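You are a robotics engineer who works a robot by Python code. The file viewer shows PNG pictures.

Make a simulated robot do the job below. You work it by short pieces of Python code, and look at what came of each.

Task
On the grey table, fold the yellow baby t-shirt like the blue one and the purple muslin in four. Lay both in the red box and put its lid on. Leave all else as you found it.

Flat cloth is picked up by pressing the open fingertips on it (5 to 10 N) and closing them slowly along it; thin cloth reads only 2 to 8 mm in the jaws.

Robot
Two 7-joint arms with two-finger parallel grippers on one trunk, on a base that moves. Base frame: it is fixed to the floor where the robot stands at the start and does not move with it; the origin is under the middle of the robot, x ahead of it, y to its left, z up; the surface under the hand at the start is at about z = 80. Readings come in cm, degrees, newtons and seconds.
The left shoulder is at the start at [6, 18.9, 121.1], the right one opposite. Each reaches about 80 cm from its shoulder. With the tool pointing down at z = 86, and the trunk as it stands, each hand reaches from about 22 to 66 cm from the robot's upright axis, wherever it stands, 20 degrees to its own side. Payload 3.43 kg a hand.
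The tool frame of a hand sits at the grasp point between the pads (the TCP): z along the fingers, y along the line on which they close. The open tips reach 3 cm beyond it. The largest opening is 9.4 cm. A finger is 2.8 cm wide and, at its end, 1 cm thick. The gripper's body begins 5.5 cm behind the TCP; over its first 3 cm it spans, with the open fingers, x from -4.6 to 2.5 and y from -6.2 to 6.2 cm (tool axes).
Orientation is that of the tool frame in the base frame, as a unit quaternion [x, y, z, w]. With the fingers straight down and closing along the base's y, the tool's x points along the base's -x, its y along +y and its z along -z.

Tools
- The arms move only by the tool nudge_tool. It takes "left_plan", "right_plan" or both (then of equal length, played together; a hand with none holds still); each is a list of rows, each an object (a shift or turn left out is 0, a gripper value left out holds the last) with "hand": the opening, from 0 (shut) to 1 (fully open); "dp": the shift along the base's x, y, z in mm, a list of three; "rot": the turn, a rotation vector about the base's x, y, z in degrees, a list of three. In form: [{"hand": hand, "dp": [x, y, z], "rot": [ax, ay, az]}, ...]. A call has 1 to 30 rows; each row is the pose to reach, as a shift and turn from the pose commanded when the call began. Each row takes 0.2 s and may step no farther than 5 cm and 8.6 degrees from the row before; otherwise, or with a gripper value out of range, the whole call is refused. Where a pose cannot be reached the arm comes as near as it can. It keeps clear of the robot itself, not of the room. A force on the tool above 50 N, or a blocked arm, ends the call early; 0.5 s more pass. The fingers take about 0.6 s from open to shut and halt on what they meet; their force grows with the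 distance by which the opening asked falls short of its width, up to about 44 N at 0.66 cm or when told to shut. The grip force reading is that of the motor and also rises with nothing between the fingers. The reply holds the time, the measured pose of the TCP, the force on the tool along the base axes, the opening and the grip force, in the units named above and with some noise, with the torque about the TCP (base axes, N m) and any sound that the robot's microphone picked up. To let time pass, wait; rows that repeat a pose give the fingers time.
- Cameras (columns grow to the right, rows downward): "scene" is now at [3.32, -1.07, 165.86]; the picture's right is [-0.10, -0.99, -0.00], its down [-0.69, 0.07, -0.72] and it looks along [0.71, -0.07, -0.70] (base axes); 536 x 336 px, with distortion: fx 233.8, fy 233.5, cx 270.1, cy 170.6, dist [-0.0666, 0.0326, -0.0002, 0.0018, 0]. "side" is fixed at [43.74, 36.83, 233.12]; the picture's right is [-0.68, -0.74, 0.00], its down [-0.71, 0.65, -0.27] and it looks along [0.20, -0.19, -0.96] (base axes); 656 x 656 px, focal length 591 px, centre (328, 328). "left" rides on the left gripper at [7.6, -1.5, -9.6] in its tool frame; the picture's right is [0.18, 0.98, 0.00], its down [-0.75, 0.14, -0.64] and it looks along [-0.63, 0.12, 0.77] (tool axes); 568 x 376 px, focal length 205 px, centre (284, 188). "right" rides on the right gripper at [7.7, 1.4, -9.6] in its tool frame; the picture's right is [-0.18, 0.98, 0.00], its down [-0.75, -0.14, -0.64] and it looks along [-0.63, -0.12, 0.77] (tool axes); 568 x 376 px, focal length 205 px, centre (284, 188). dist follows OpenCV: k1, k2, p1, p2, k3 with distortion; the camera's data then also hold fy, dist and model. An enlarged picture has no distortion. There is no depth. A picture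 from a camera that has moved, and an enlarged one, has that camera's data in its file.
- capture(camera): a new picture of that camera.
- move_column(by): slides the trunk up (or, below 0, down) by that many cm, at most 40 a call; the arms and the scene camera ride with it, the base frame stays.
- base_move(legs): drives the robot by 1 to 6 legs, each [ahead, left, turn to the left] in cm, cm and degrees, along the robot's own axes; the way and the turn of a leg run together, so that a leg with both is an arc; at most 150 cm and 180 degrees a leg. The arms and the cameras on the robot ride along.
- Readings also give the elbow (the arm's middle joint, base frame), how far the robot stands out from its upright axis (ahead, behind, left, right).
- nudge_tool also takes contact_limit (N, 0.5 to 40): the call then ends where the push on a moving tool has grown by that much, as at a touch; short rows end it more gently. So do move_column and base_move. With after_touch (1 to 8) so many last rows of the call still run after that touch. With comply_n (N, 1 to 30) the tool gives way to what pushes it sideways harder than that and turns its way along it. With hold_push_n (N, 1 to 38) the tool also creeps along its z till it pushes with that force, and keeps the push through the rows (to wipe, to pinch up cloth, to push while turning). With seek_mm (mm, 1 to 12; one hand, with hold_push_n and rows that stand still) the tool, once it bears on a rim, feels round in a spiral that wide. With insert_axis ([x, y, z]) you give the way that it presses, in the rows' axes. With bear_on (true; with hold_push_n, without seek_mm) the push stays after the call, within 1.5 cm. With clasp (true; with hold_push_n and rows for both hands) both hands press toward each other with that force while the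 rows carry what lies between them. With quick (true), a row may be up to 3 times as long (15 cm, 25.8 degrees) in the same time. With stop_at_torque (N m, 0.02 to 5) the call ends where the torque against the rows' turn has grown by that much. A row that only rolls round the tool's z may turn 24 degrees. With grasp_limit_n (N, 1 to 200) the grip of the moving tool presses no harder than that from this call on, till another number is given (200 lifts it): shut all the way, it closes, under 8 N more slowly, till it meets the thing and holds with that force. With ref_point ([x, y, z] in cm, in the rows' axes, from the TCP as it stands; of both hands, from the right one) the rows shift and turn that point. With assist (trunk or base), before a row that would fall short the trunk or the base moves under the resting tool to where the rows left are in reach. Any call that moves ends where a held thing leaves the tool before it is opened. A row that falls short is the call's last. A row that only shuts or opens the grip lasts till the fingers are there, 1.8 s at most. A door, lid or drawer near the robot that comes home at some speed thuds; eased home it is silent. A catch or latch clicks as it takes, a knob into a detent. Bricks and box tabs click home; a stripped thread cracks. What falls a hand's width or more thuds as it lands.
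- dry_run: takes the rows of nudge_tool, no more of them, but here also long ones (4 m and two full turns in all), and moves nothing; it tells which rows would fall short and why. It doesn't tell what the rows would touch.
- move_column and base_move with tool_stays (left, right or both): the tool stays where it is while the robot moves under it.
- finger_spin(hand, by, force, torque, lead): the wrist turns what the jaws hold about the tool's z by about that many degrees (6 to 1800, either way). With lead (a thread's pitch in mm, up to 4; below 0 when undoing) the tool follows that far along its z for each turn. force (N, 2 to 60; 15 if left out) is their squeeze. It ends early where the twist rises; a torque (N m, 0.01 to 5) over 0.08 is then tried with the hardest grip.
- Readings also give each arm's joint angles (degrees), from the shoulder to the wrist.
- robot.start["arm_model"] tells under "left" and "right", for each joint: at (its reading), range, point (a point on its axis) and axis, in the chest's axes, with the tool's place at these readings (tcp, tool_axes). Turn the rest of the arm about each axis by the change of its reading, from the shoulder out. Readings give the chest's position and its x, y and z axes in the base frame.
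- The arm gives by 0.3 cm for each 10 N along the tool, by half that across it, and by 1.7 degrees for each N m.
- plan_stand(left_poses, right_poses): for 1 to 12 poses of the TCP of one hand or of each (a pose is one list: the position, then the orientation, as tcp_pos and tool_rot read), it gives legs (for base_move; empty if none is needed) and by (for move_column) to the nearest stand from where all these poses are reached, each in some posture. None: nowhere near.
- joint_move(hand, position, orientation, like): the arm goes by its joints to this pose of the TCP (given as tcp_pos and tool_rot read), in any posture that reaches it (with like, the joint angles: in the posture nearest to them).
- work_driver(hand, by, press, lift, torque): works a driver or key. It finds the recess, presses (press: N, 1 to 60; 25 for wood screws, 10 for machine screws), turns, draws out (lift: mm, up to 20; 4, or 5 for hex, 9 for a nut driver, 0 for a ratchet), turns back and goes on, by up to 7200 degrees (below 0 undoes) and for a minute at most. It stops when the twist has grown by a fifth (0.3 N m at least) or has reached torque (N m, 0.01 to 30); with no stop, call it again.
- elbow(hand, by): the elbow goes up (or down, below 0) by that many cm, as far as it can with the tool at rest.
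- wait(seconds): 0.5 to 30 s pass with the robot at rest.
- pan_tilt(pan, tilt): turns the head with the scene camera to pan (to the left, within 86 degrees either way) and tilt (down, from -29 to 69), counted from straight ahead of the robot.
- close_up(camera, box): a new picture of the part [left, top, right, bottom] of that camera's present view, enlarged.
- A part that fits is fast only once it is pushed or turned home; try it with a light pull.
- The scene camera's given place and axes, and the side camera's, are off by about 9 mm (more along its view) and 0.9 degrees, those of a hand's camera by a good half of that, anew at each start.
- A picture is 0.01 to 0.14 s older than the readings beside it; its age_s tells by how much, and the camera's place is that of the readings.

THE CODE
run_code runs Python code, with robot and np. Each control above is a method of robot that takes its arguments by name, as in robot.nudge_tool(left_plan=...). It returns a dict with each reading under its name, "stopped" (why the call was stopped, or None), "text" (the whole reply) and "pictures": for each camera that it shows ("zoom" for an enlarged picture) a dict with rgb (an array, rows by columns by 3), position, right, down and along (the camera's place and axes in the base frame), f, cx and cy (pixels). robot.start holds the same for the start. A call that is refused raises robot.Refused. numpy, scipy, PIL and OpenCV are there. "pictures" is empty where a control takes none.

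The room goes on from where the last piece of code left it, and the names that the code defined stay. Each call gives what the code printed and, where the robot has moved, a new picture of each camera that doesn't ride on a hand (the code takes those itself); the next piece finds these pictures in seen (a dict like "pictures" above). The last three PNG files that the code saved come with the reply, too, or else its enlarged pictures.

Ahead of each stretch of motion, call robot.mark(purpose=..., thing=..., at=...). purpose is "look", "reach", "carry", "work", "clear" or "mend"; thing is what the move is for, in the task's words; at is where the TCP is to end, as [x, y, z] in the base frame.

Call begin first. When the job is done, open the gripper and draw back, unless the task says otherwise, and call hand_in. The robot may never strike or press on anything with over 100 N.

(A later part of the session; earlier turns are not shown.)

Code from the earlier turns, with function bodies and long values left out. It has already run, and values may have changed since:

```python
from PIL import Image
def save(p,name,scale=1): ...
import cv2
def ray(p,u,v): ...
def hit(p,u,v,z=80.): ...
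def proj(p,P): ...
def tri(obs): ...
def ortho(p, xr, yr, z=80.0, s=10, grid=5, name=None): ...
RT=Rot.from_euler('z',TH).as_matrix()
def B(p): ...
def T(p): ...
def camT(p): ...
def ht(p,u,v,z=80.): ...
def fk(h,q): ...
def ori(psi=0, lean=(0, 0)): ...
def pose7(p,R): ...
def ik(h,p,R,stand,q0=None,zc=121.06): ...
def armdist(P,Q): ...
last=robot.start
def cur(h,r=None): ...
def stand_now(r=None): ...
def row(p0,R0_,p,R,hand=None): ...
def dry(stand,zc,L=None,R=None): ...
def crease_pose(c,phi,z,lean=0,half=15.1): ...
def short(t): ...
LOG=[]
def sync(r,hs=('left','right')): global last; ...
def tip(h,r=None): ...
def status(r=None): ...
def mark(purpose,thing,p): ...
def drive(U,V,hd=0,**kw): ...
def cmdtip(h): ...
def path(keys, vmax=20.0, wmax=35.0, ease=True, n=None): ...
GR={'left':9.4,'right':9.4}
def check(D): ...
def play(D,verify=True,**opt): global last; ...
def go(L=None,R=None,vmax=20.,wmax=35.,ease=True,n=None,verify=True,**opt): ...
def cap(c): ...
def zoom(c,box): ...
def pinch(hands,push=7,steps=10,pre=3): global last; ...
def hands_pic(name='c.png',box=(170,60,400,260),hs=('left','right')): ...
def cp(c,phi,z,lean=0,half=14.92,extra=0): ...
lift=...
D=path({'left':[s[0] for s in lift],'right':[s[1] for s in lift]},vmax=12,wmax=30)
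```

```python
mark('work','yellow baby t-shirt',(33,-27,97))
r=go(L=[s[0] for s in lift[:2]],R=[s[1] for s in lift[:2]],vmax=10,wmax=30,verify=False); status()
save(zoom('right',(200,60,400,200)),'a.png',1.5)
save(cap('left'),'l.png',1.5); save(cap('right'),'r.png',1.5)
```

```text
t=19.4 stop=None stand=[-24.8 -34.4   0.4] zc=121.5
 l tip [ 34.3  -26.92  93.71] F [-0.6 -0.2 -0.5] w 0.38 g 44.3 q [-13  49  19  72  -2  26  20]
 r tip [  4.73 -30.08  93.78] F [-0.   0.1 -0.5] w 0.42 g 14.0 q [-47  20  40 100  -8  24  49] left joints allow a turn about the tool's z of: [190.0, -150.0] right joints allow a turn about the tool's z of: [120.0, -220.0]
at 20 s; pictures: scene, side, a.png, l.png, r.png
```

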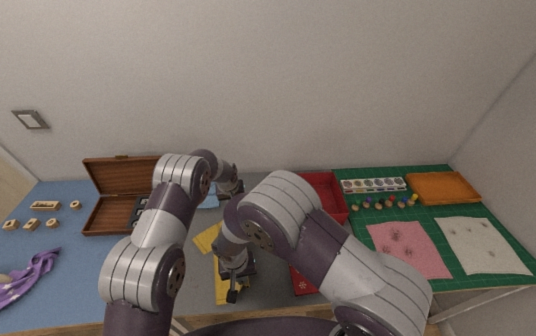

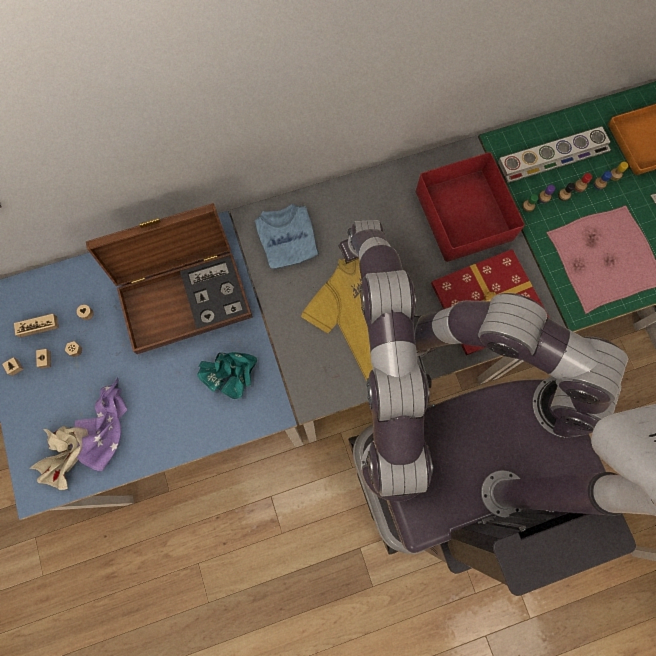

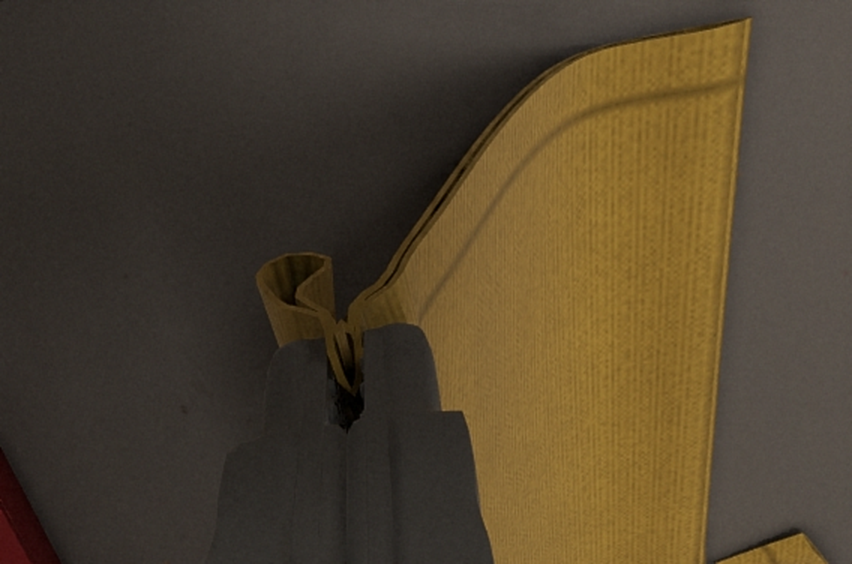

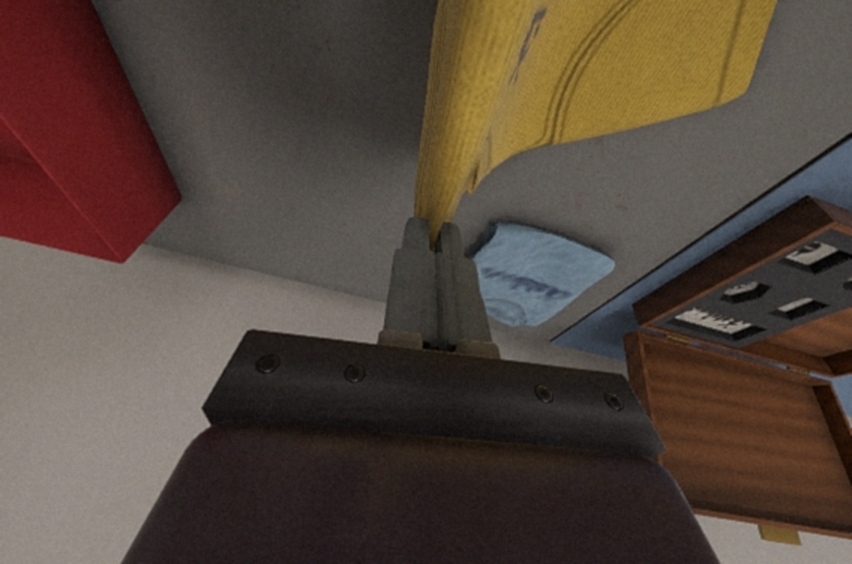

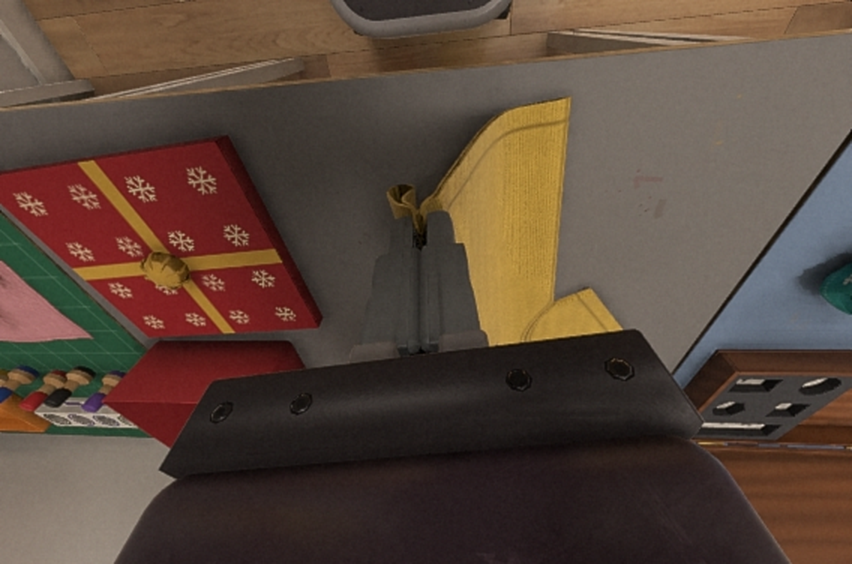

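```python
ks=[cp((21,-26),20,103,8,extra=17),cp((23,-25),50,109,18,extra=12),cp((29,-25),78,110,27,extra=4),cp((37,-25),90,109.5,32)]
mark('work','yellow baby t-shirt',(35.4,-10,112))
r=go(L=[s[0] for s in ks],R=[s[1] for s in ks],vmax=12,wmax=28); status()
save(zoom('scene',(170,120,330,300)),'a.png',1.5)
save(cap('left'),'l.png',1.5); save(cap('right'),'r.png',1.5)
```

```text
t=26.1 stop=None stand=[-24.8 -34.4   0.4] zc=121.5
 l tip [ 36.97 -10.04 109.15] F [-0.2 -0.5 -0.1] w 0.35 g 44.2 q [ 7 26 18 87 12 17 72]
 r tip [ 37.03 -40.04 109.24] F [-0.1  0.5  0.1] w 0.42 g 13.6 q [-17  30  17  83 -26  22 -51] left joints allow a turn about the tool's z of: [240.0, -100.0] right joints allow a turn about the tool's z of: [230.0, -120.0]
at 29 s; pictures: scene, side, a.png, l.png, r.png
```

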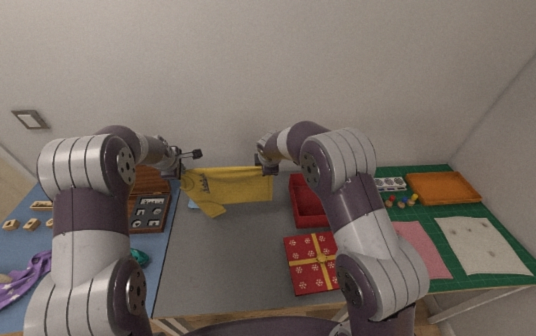

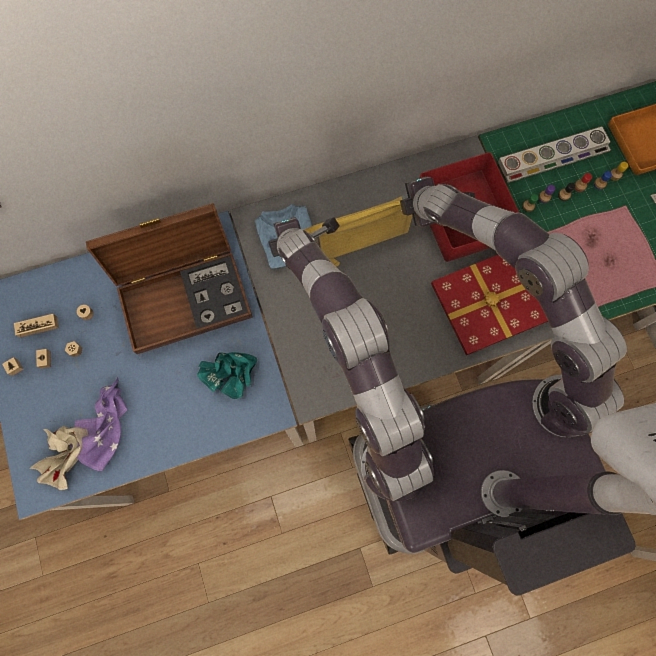

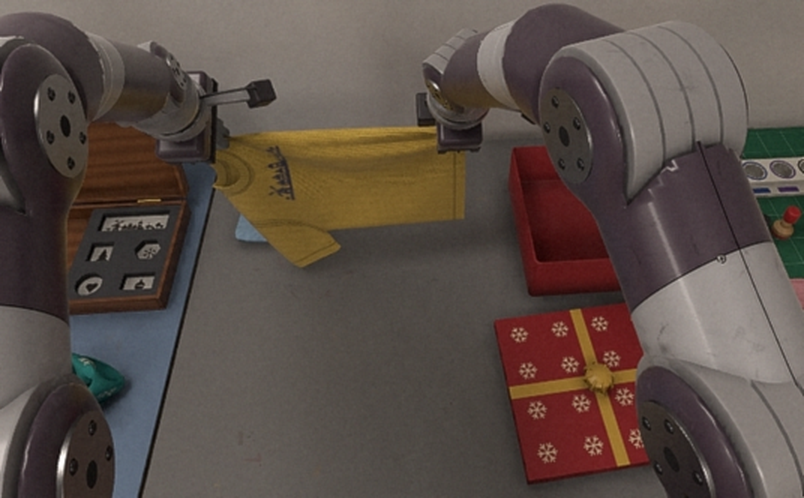

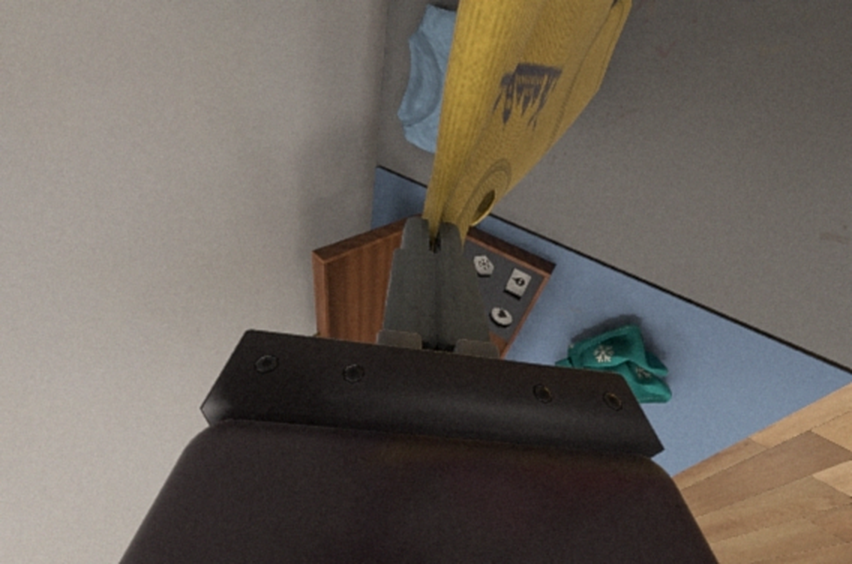

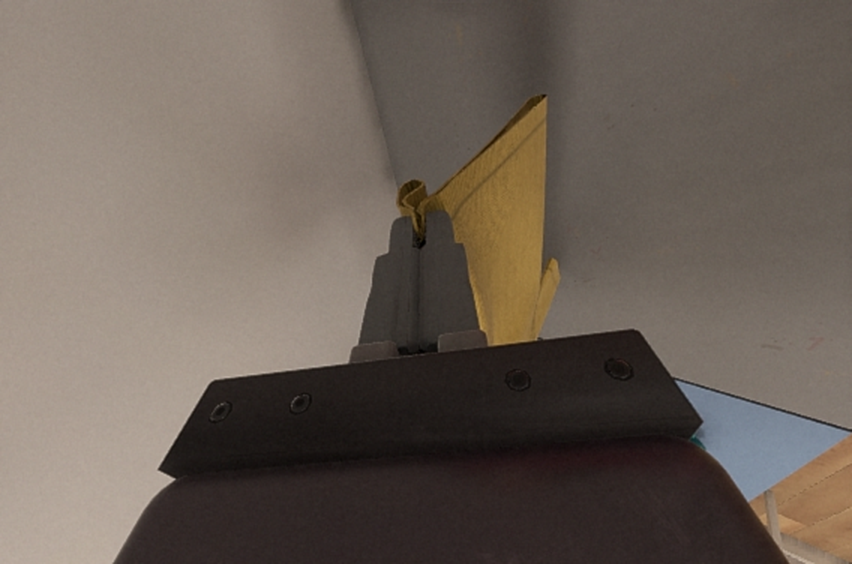

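```python
mark('work','yellow baby t-shirt',(35.4,-10,112))
r=drive(-33,-35,0,tool_stays='both'); status()
ks=[cp((34,-25),90,106.5,32),cp((27,-25),90,101,33),cp((20,-25),90,94.7,34),cp((14,-25),90,88.7,37)]
mark('work','yellow baby t-shirt',(12.2,-10,91))
r=go(L=[s[0] for s in ks],R=[s[1] for s in ks],vmax=9,wmax=28); status()
save(zoom('scene',(170,140,330,300)),'a.png',1.5)
save(cap('left'),'l.png',1.5); save(cap('right'),'r.png',1.5)
```

```text
t=31.9 stop=None stand=[-32.9 -35.    0. ] zc=121.5
 l tip [ 37.14  -9.85 109.17] F [-0.3 -0.6 -0.3] w 0.35 g 44.0 q [ 7 44  9 66  7 29 78]
 r tip [ 37.16 -39.86 109.22] F [-0.3  0.3 -0.2] w 0.42 g 14.4 q [-15  49   7  61 -15  33 -64]
t=37.6 stop=None stand=[-32.9 -35.    0. ] zc=121.7
 l tip [ 13.99 -10.13  88.69] F [ 0.1 -0.6  0. ] w 0.35 g 44.0 q [ 12   1  94  67 159  21 -80]
 r tip [ 14.05 -39.9   88.78] F [0.1 0.4 0.1] w 0.42 g 14.5 q [ -28    4   96   57 -124   20   58] left joints allow a turn about the tool's z of: [90.0, -250.0] right joints allow a turn about the tool's z of: [110.0, -260.0]
at 40 s; pictures: scene, side, a.png, l.png, r.png
```

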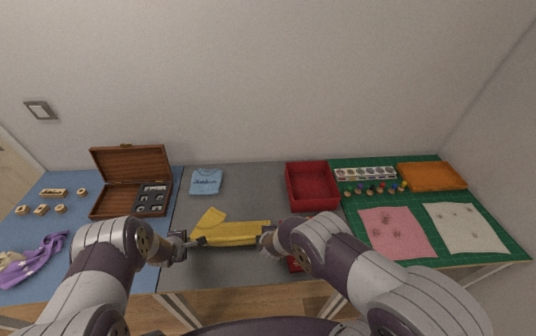

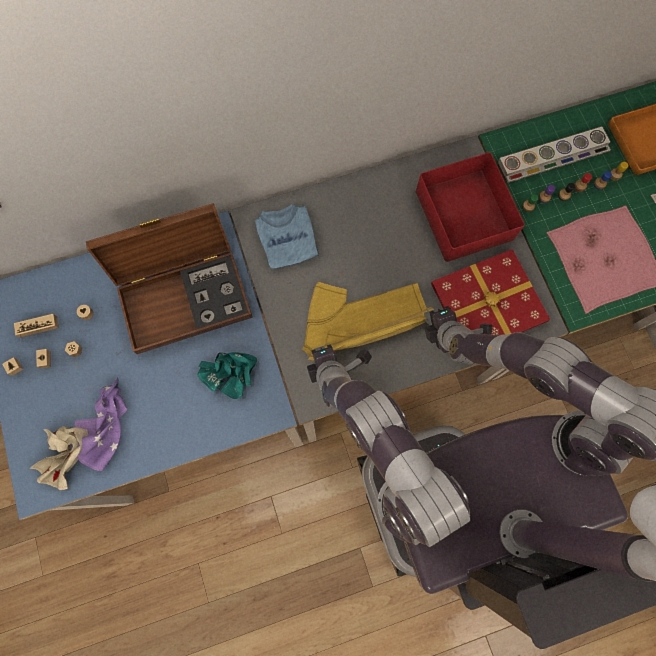

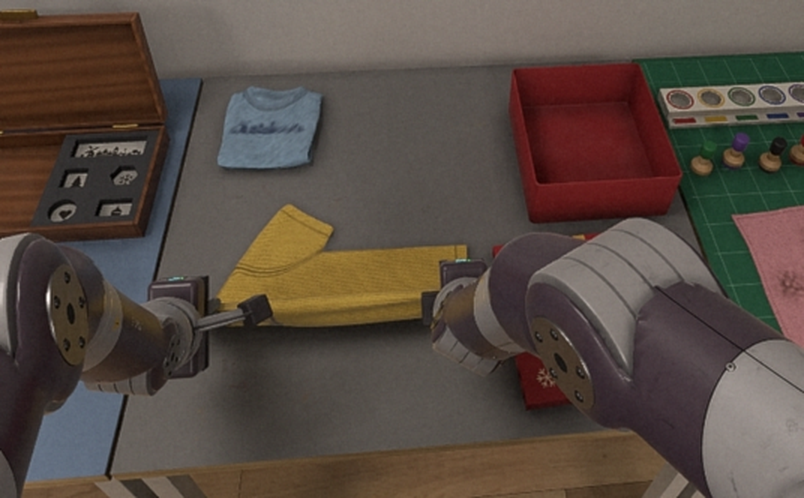

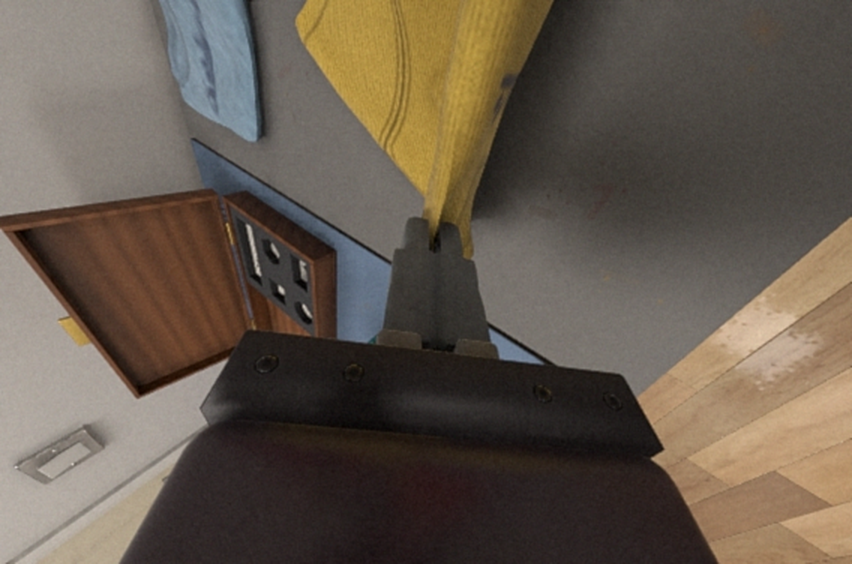

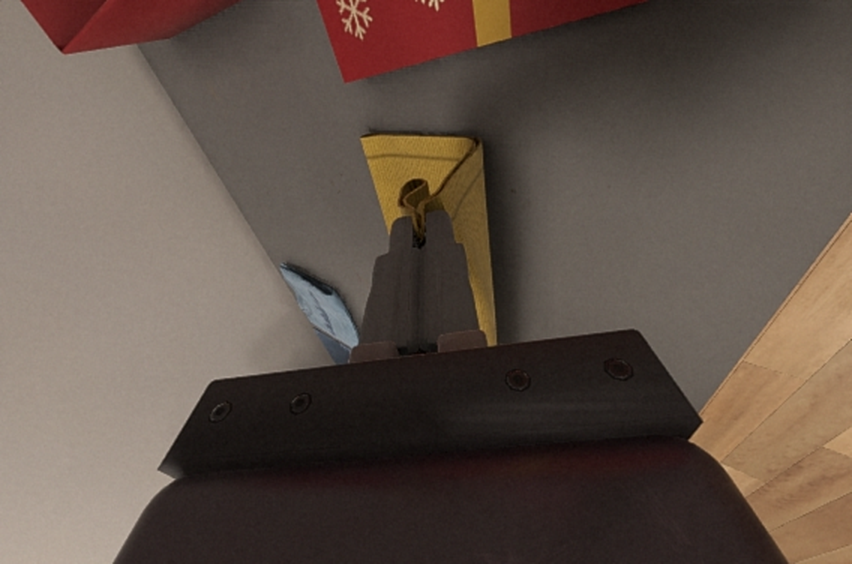

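```python
save(zoom('side',(290,265,440,385)),'a.png',1.5)
save(zoom('scene',(180,200,280,262)),'b.png',2)
save(zoom('left',(170,0,400,190)),'c.png',1.5)
```

```text
at 43 s; pictures: a.png, b.png, c.png
```

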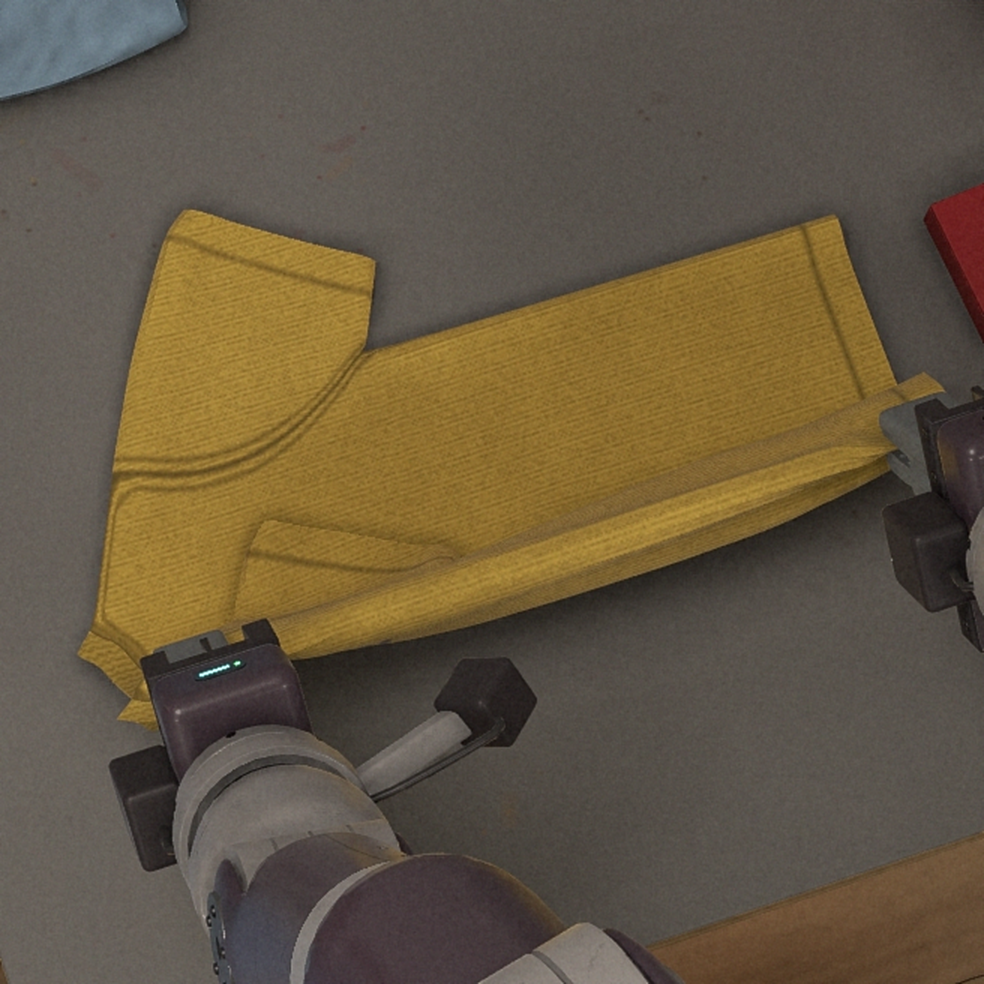

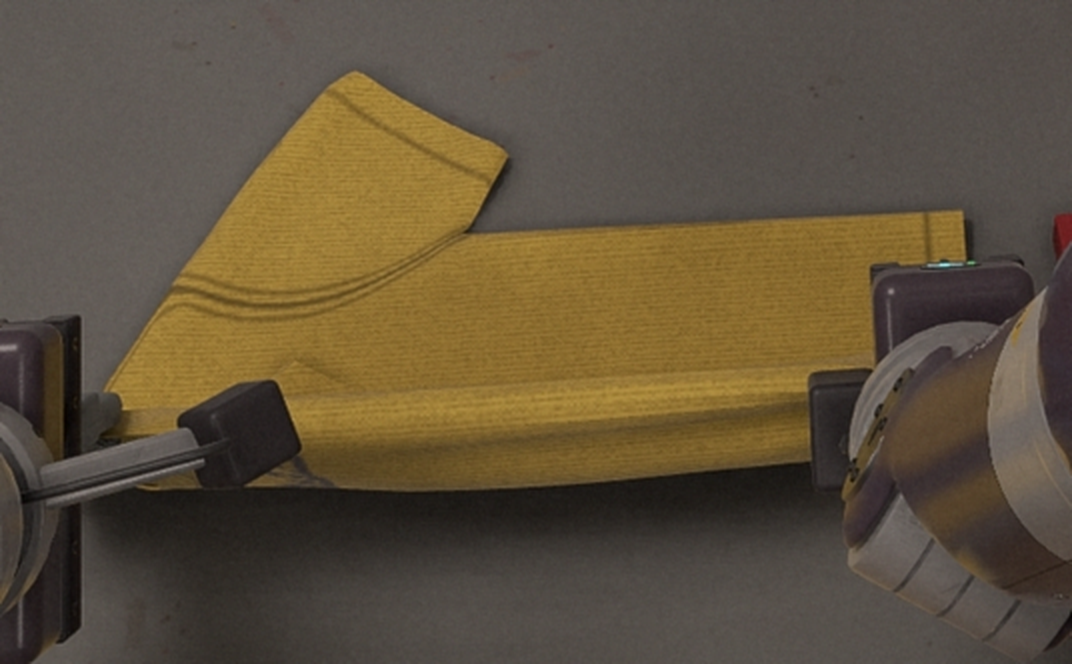

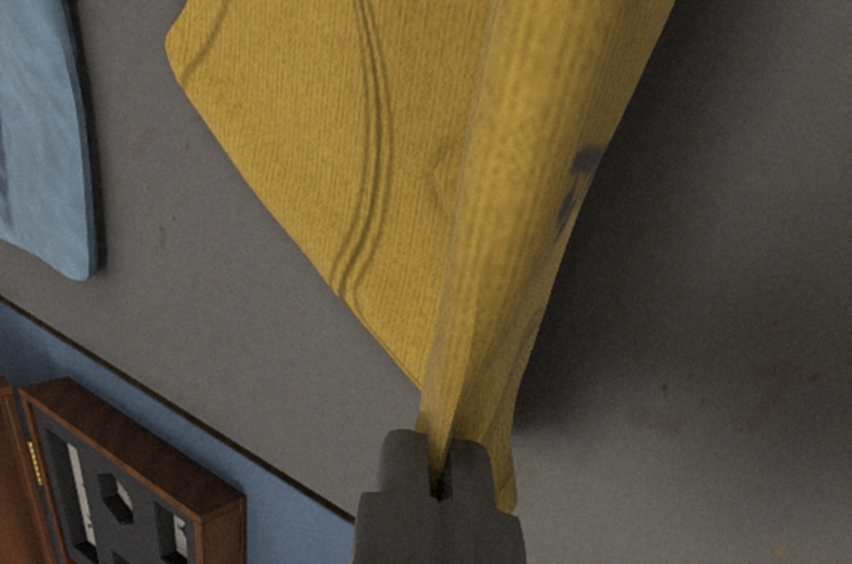

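```python
for ln,ex in((45,0),(40,0),(45,6),(38,8)):
    ks=[cp((10,-25),90,84.8,(37+ln)/2,extra=ex/2),cp((6,-25),90,81.7,ln,extra=ex),cp((3.5,-25),90,85,ln,extra=ex)]
    D=path({'left':[s[0] for s in ks],'right':[s[1] for s in ks]},vmax=7,wmax=28); print(ln,ex,check(D))
```

```text
45 0 left hand would fall short: row 10, 11, 12, 13 (row 10: joint 3, 5, 6 at its end (1 is at the shoulder); short by 0.8 cm and 0.0 degrees; another posture of the arm reaches the last pose; with assist the robot looks for a place from which the rows are in reach)
40 0 every row is in reach
45 6 left hand would fall short: row 4, 5, 6, 7, 8, 9, 10, 11, 12, 13 (row 4: joint 3, 5 at its end (1 is at the shoulder); short by 1.4 cm and 2.0 degrees; another posture of the arm reaches the last pose; with assist the robot looks for a place from which the rows are in reach)
38 8 left hand would fall short: row 4, 5, 6, 7, 8, 9, 10, 11, 12, 13 (row 4: joint 3, 5 at its end (1 is at the shoulder); short by 1.4 cm and 2.0 degrees; another posture of the arm reaches the last pose; with assist the robot looks for a place from which the rows are in reach)
at 43 s; pictures: scene, side
```

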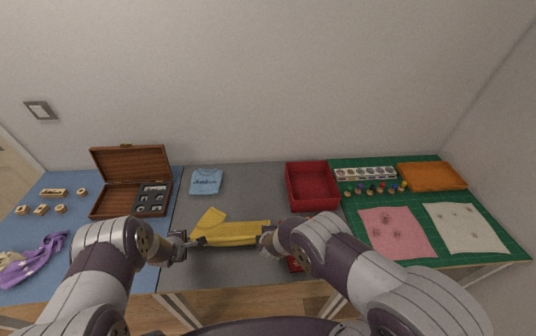

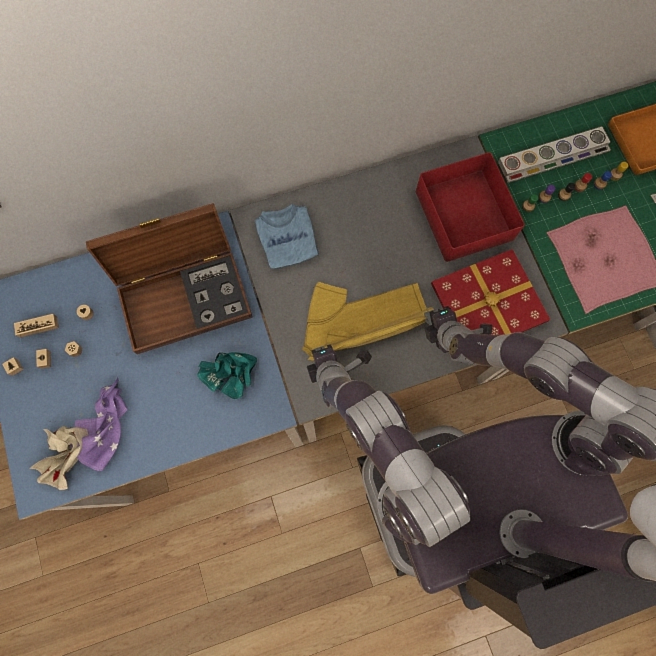

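```python
ks=[cp((10,-25),90,84.8,39,extra=-2),cp((6,-25),90,81.7,42,extra=-4)]
mark('work','yellow baby t-shirt',(4,-10,84))
r=go(L=[s[0] for s in ks],R=[s[1] for s in ks],vmax=7,wmax=28); status()
def top(name='t.png',ur=(-4,46),vr=(-52,2),s=18,z=80.4,cam='side',grid=5):
    c=np.array([[u,v,z] for u in ur for v in vr]); p=cap(cam); uv=proj(camT(p),c)
    H,W=p['rgb'].shape[:2]
    lo=np.maximum(uv.min(0)-2,0); hi=np.minimum(uv.max(0)+2,[W,H])
    zp=zoom(cam,[lo[0],lo[1],hi[0],hi[1]]); q=fixcam(zp,cam)
    ortho(q,ur,vr,z=z,s=s,grid=grid,name=name); return q
def fixcam(p,cam):
    q=camT(p)
    if cam=='side': q['position']=q['position']+SIDE_OFF
    return q
SIDE_OFF=np.array([-0.6,0.35,-1.0])
top()
hands_pic(box=(150,40,430,225))
```

```text
t=45.3 stop=None stand=[-32.9 -35.    0. ] zc=121.5
 l tip [  6.01 -10.11  81.7 ] F [ 0.1 -0.7  0. ] w 0.35 g 43.7 q [ 24  25  89  77 155  52 -91]
 r tip [  6.06 -39.88  81.78] F [-0.   0.5  0.2] w 0.42 g 14.0 q [ -40   27   86   73 -143   46   94] left joints allow a turn about the tool's z of: [80.0, -260.0] right joints allow a turn about the tool's z of: [80.0, -270.0]
at 47 s; pictures: scene, side, t.png, c.png
```

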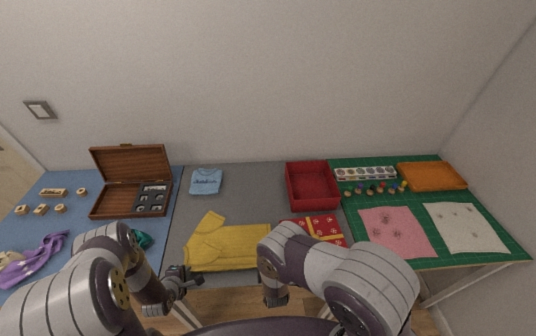

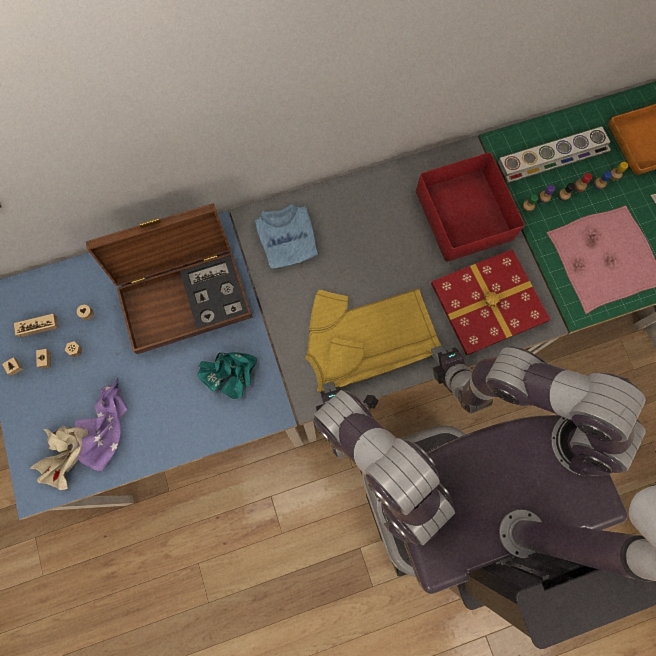

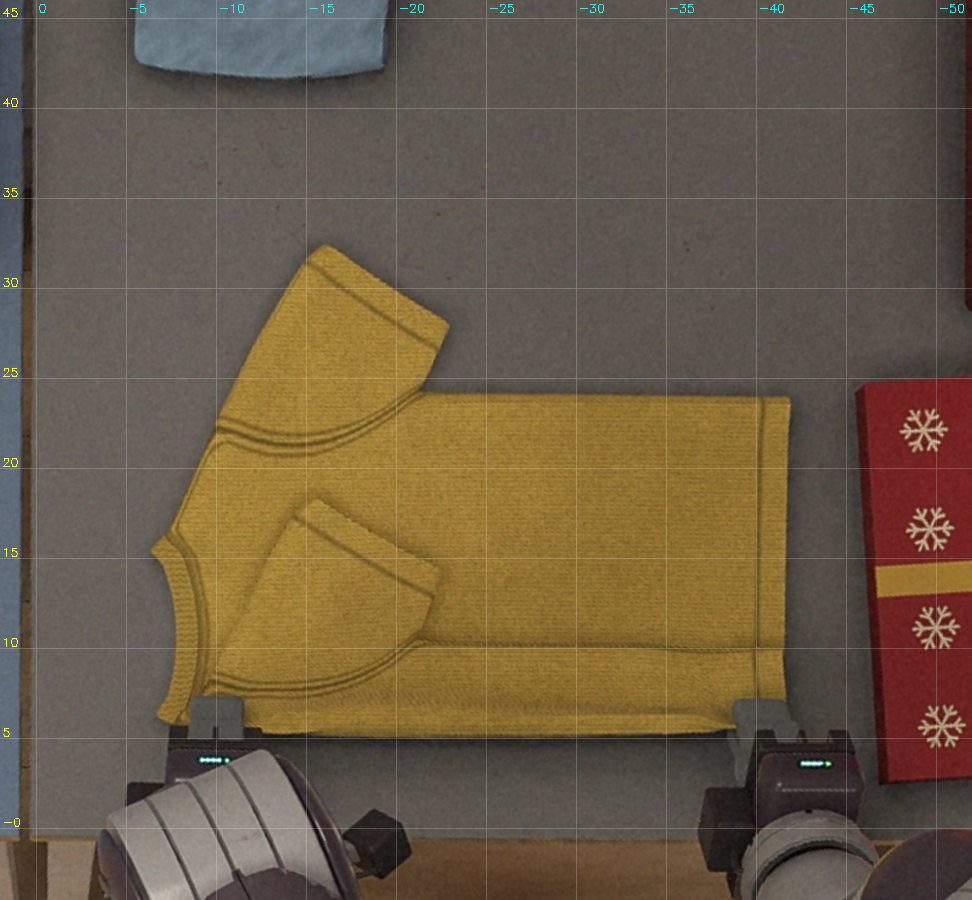

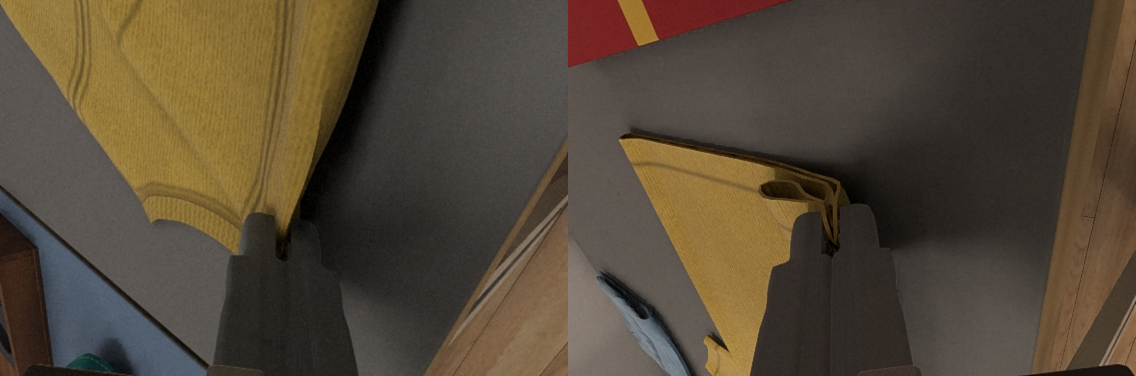

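```python
def wk(k,w): return [(k[0][0],k[0][1],w),(k[1][0],k[1][1],w)]
ks=[wk(cp((5.7,-25),90,82.2,42,extra=-4),2.4),wk(cp((2.6,-25),90,83.0,38,extra=-4),2.6),wk(cp((3.5,-25),90,88,28,extra=-4),2.8),wk(cp((12,-27),90,91,14,half=13.5,extra=-4),2.8)]
D=path({'left':[s[0] for s in ks[1:]],'right':[s[1] for s in ks[1:]]},vmax=9,wmax=28); print(check(D))
mark('clear','yellow baby t-shirt',(11,-13.5,94))
r=go(L=[ks[0][0]],R=[ks[0][1]],n=3,ease=False,verify=False)
r=go(L=[s[0] for s in ks[1:]],R=[s[1] for s in ks[1:]],vmax=9,wmax=28); status()
top()
```

```text
every row is in reach
t=50.9 stop=None stand=[-32.9 -35.    0. ] zc=121.5
 l tip [ 11.9  -13.52  91.06] F [-0.2  0.  -0.1] w 2.66 g 0.0 q [  7  36  22 112 122   6 -38]
 r tip [ 12.04 -40.44  91.14] F [ 0.2 -0.   0.2] w 2.69 g 0.0 q [-22  50  -1 119 -98   5  30] left joints allow a turn about the tool's z of: [240.0, -220.0] right joints allow a turn about the tool's z of: [220.0, -210.0]
at 51 s; pictures: scene, side, t.png
```

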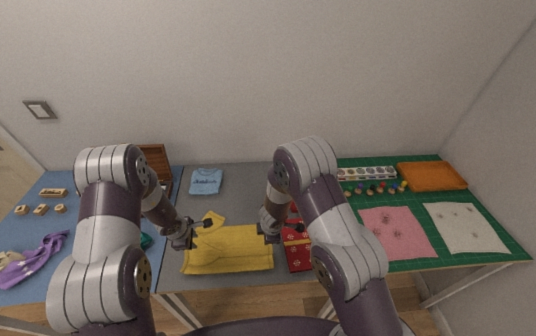

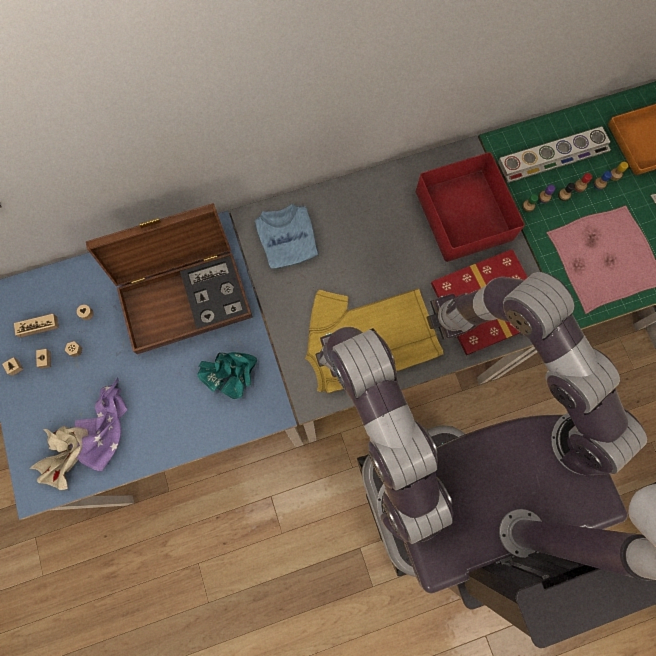

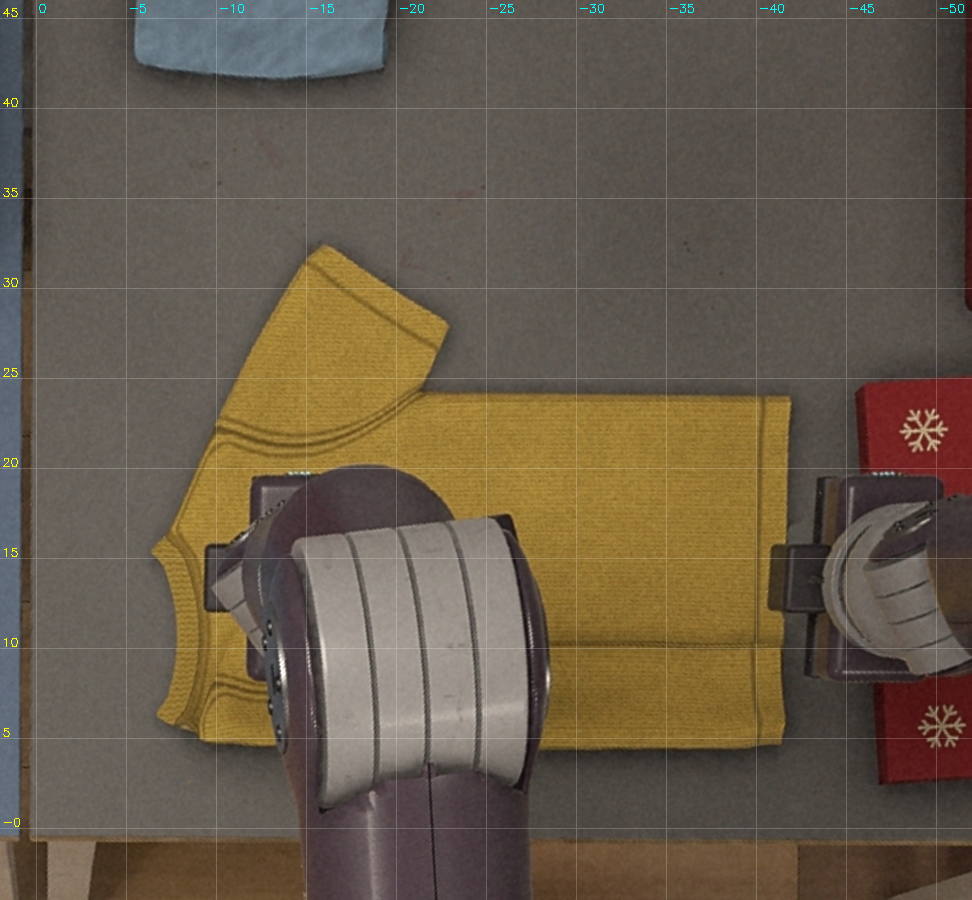

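```python
save(cap('right'),'r.png',2); save(zoom('scene',(175,205,280,280)),'a.png',2)
def fold2(c2=17.7,Ls=(28.9,20.9),Vs=(-17.2,-40.2),end=(7.7,15.6),lean=(32,36),n=6):
    out=[[],[]]
    for k in range(1,n+1):
        th=np.pi*k/n
        for i in(0,1):
            mid=(Ls[i]+end[i])/2; L=(Ls[i]-end[i])/2
            u=mid+L*np.cos(th); z=80.5+1.7*k/n+(0.72 if i==0 else 0.8)*L*np.sin(th)
            out[i].append(((u,Vs[i],z),ori(90,(-lean[i]*k/n,4*k/n)),0))
    return out
F2=fold2()
for st in((-28,-40,0),(-29,-41,0),(-27,-38,0)):
    L=[((20,-17,88),ori(90,(-5,0))),((30.2,-17.2,84),ori(90,(-2,0))),((30.2,-17.2,80.4),ori(90))]+F2[0]+[((4,-17.2,84),ori(90,(-28,4)))]
    R=[((18,-40,88),ori(90,(-5,0))),((22.2,-40,84),ori(90)),((22.2,-40,80.4),ori(90))]+F2[1]+[((12,-40,84),ori(90,(-30,4)))]
    print(st,short(dry(st,121.5,[(p-3*R_[:,2],R_) for p,R_,*_ in L],[(p-3*R_[:,2],R_) for p,R_,*_ in R])))
```

```text
(-28, -40, 0) l 8 joint 3 at its end 
(-29, -41, 0) every row is in reach
(-27, -38, 0) every row is in reach
at 51 s; pictures: scene, side, r.png, a.png
```

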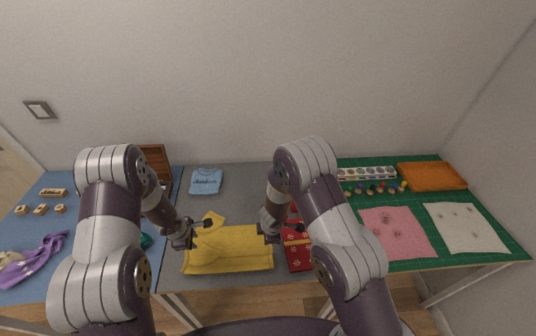

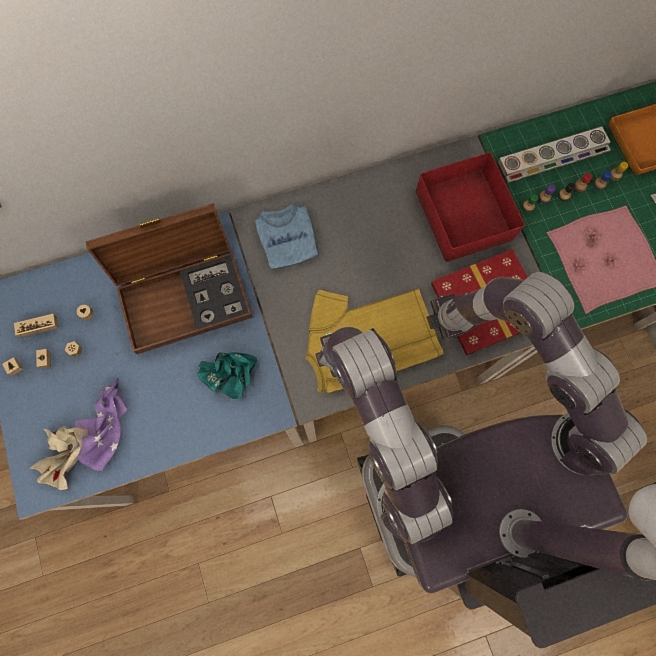

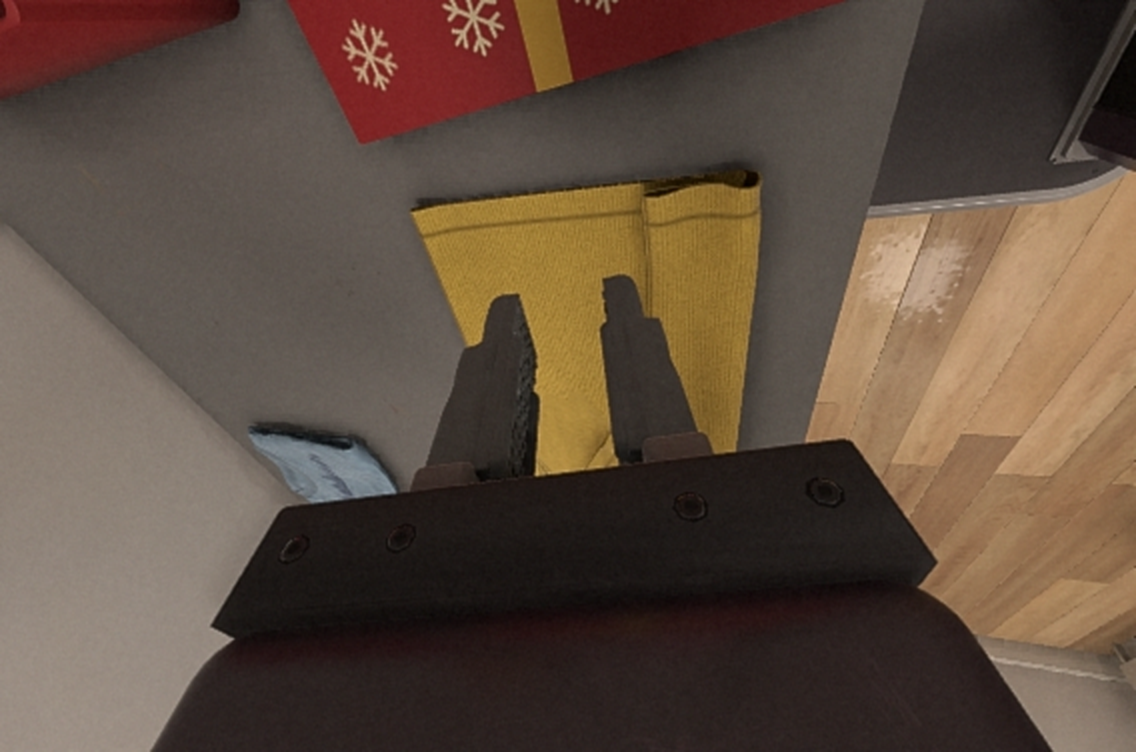

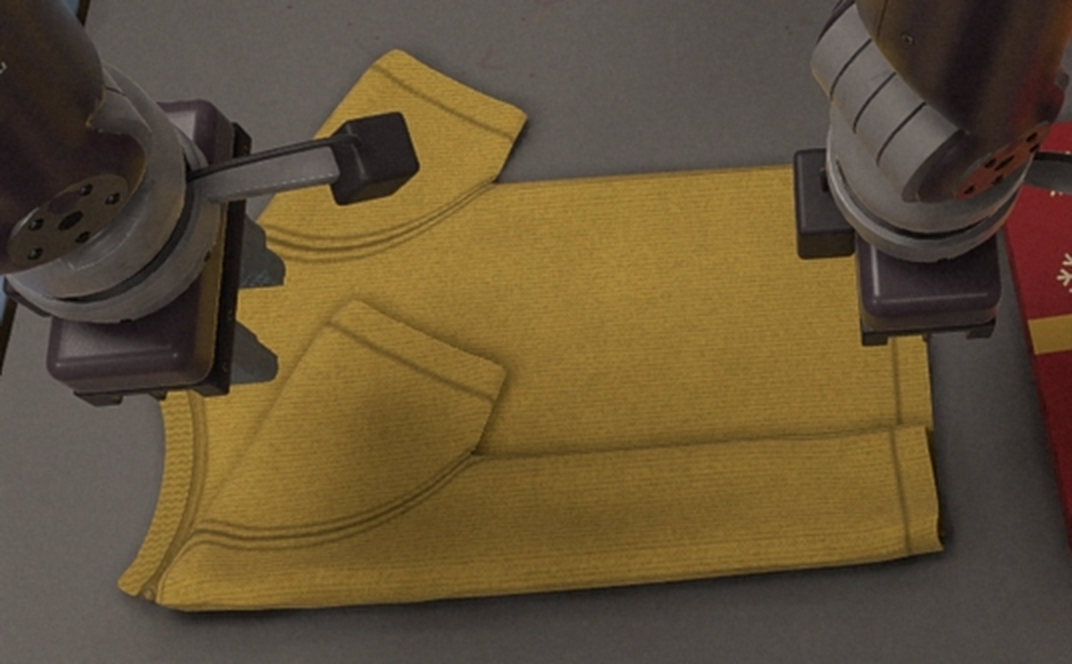

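```python
mark('reach','yellow baby t-shirt',(30.3,-17.2,86))
r=drive(-28.6,-40,0)
r=go(L=[((25,-17.8,87),ori(90,(-6,1)),2.9),((30.2,-17.3,83),ori(90,(-1,0)),2.9)],R=[((20,-42,87),ori(90,(-5,1)),2.7),((22.2,-40.1,83),ori(90),2.7)],vmax=14); status()
def handtop(name='c.png',hs=('left','right'),half=9,z=80.4,s=30,grid=2):
    ims=[]
    for h in hs:
        t=tip(h); p=cap(h); im=ortho(camT(p),(t[0]-half,t[0]+half),(t[1]-half,t[1]+half),z=z,s=s,grid=grid)
        pp,R=cur(h); w=last[h+'_grip_width']/2
        for sg in(1,-1):
            c=[t+R[:,0]*a+R[:,1]*sg*b for a,b in((1.4,w),(1.4,w+1),(-1.4,w+1),(-1.4,w))]
            pts=np.array([[(t[1]+half-q[1])*s,(t[0]+half-q[0])*s] for q in c]).round().astype(np.int32)
            cv2.polylines(im,[pts],True,(0,255,0),1)
        ims.append(im[:int(2*half*s),:int(2*half*s)])
    Image.fromarray(np.hstack(ims)).save(name)
handtop()
```

```text
t=55.0 stop=None stand=[-28.1 -40.1  -0.1] zc=121.5
 l tip [ 30.15 -17.25  82.95] F [-0.2  0.  -0.2] w 2.97 g 0.1 q [  4  86 -17  71   0  39  86]
 r tip [ 22.09 -40.05  82.95] F [-0.1  0.1  0.1] w 2.69 g 0.0 q [-23  79 -15  86   0  30 -66] left joints allow a turn about the tool's z of: [250.0, -80.0] right joints allow a turn about the tool's z of: [240.0, -100.0]
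at 55 s; pictures: scene, side, c.png
```

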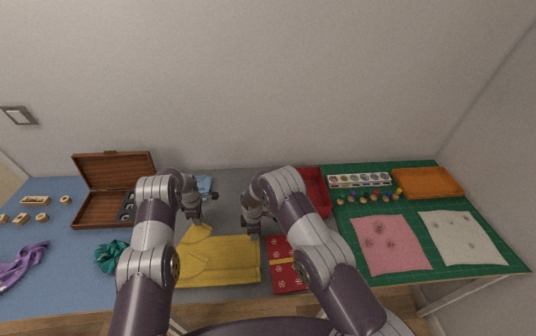

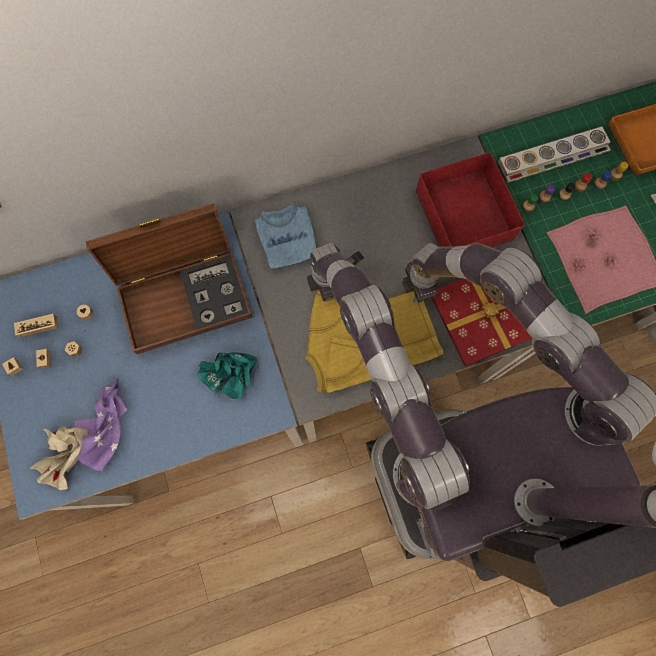

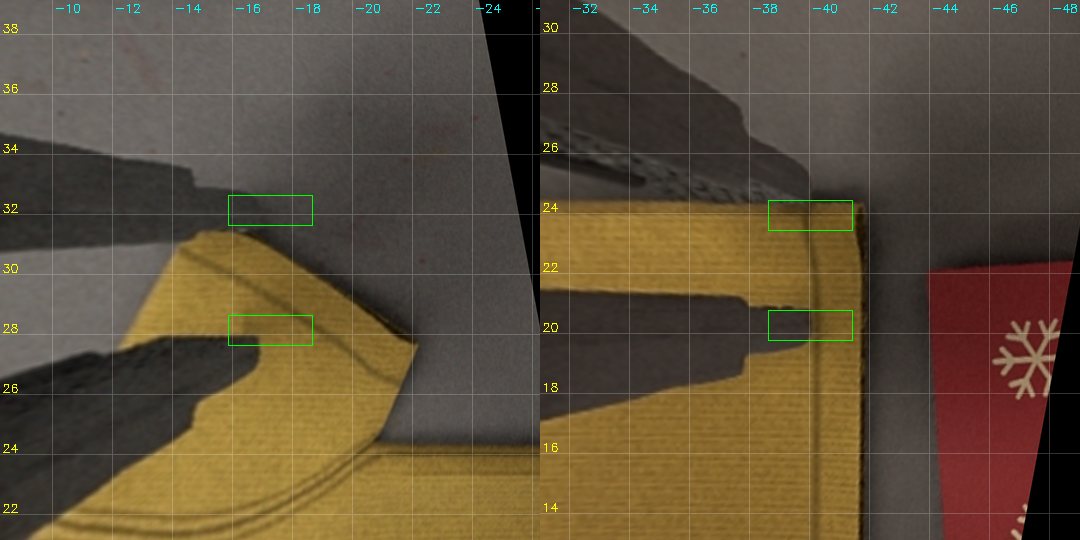

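```python
def pinch(hands,push=7,steps=5,pre=1,shift=None):
    global last
    kw={}
    for h in hands:
        w=GR[h]/9.4; s=RT@np.array(shift[h] if shift else (0,0,0),float)*10
        kw[h+'_plan']=[{'hand':w}]*pre+[{'hand':float(w*(1-(i+1)/steps)),'dp':[float(x) for x in s*(i+1)/steps]} for i in range(steps)]
    r=robot.nudge_tool(**kw,hold_push_n=push); sync(r,hands); LOG.append(r['text'])
    for h in hands: GR[h]=0.
    return r
mark('reach','yellow baby t-shirt',(29.9,-16.7,83.4))
r=go(L=[((29.9,-16.7,81.2),ori(90),2.9),((29.9,-16.7,80.0),ori(90),2.9)],R=[((22.3,-40.0,81.2),ori(90),2.7),((22.3,-40.0,80.0),ori(90),2.7)],vmax=3,ease=False,contact_limit=4,verify=False); status()
mark('work','yellow baby t-shirt',(28.7,-16.7,83.4))
r=pinch(['left','right'],shift={'left':(-1.2,0,0),'right':(-1.1,0,0)}); status()
hands_pic(box=(190,90,370,210))
```

```text
t=56.9 stop=stopped in row 6 (right hand): the force on the tool changed by as much as was asked; the commanded pose now lies on the row's line, as far along as the tool got stand=[-28.1 -40.1  -0.1] zc=121.5
 l tip [ 29.87 -16.69  80.44] F [-0.3  0.1  0.2] w 2.55 g 0.0 q [  5  90 -16  67   0  39  85]
 r tip [ 22.2  -39.94  80.5 ] F [-0.4  0.1  1.6] w 2.69 g 0.0 q [-23  83 -14  82   0  29 -66] left joints allow a turn about the tool's z of: [250.0, -80.0] right joints allow a turn about the tool's z of: [240.0, -100.0] stopped in row 6 (right hand): the force on the tool changed by as much as was asked; the commanded pose now lies on the row's line, as far along as the tool got
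t=58.5 stop=None stand=[-28.  -40.1  -0.1] zc=121.5
 l tip [ 28.89 -16.72  80.25] F [ 1.6 -0.5  6.4] w 0.17 g 43.8 q [  5  88 -16  70   0  37  85]
 r tip [ 21.32 -39.97  80.46] F [ 1.8 -0.4  6.7] w 0.21 g 44.0 q [-24  81 -13  85   0  27 -67] left joints allow a turn about the tool's z of: [250.0, -80.0] right joints allow a turn about the tool's z of: [240.0, -100.0]
at 59 s; pictures: scene, side, c.png
```

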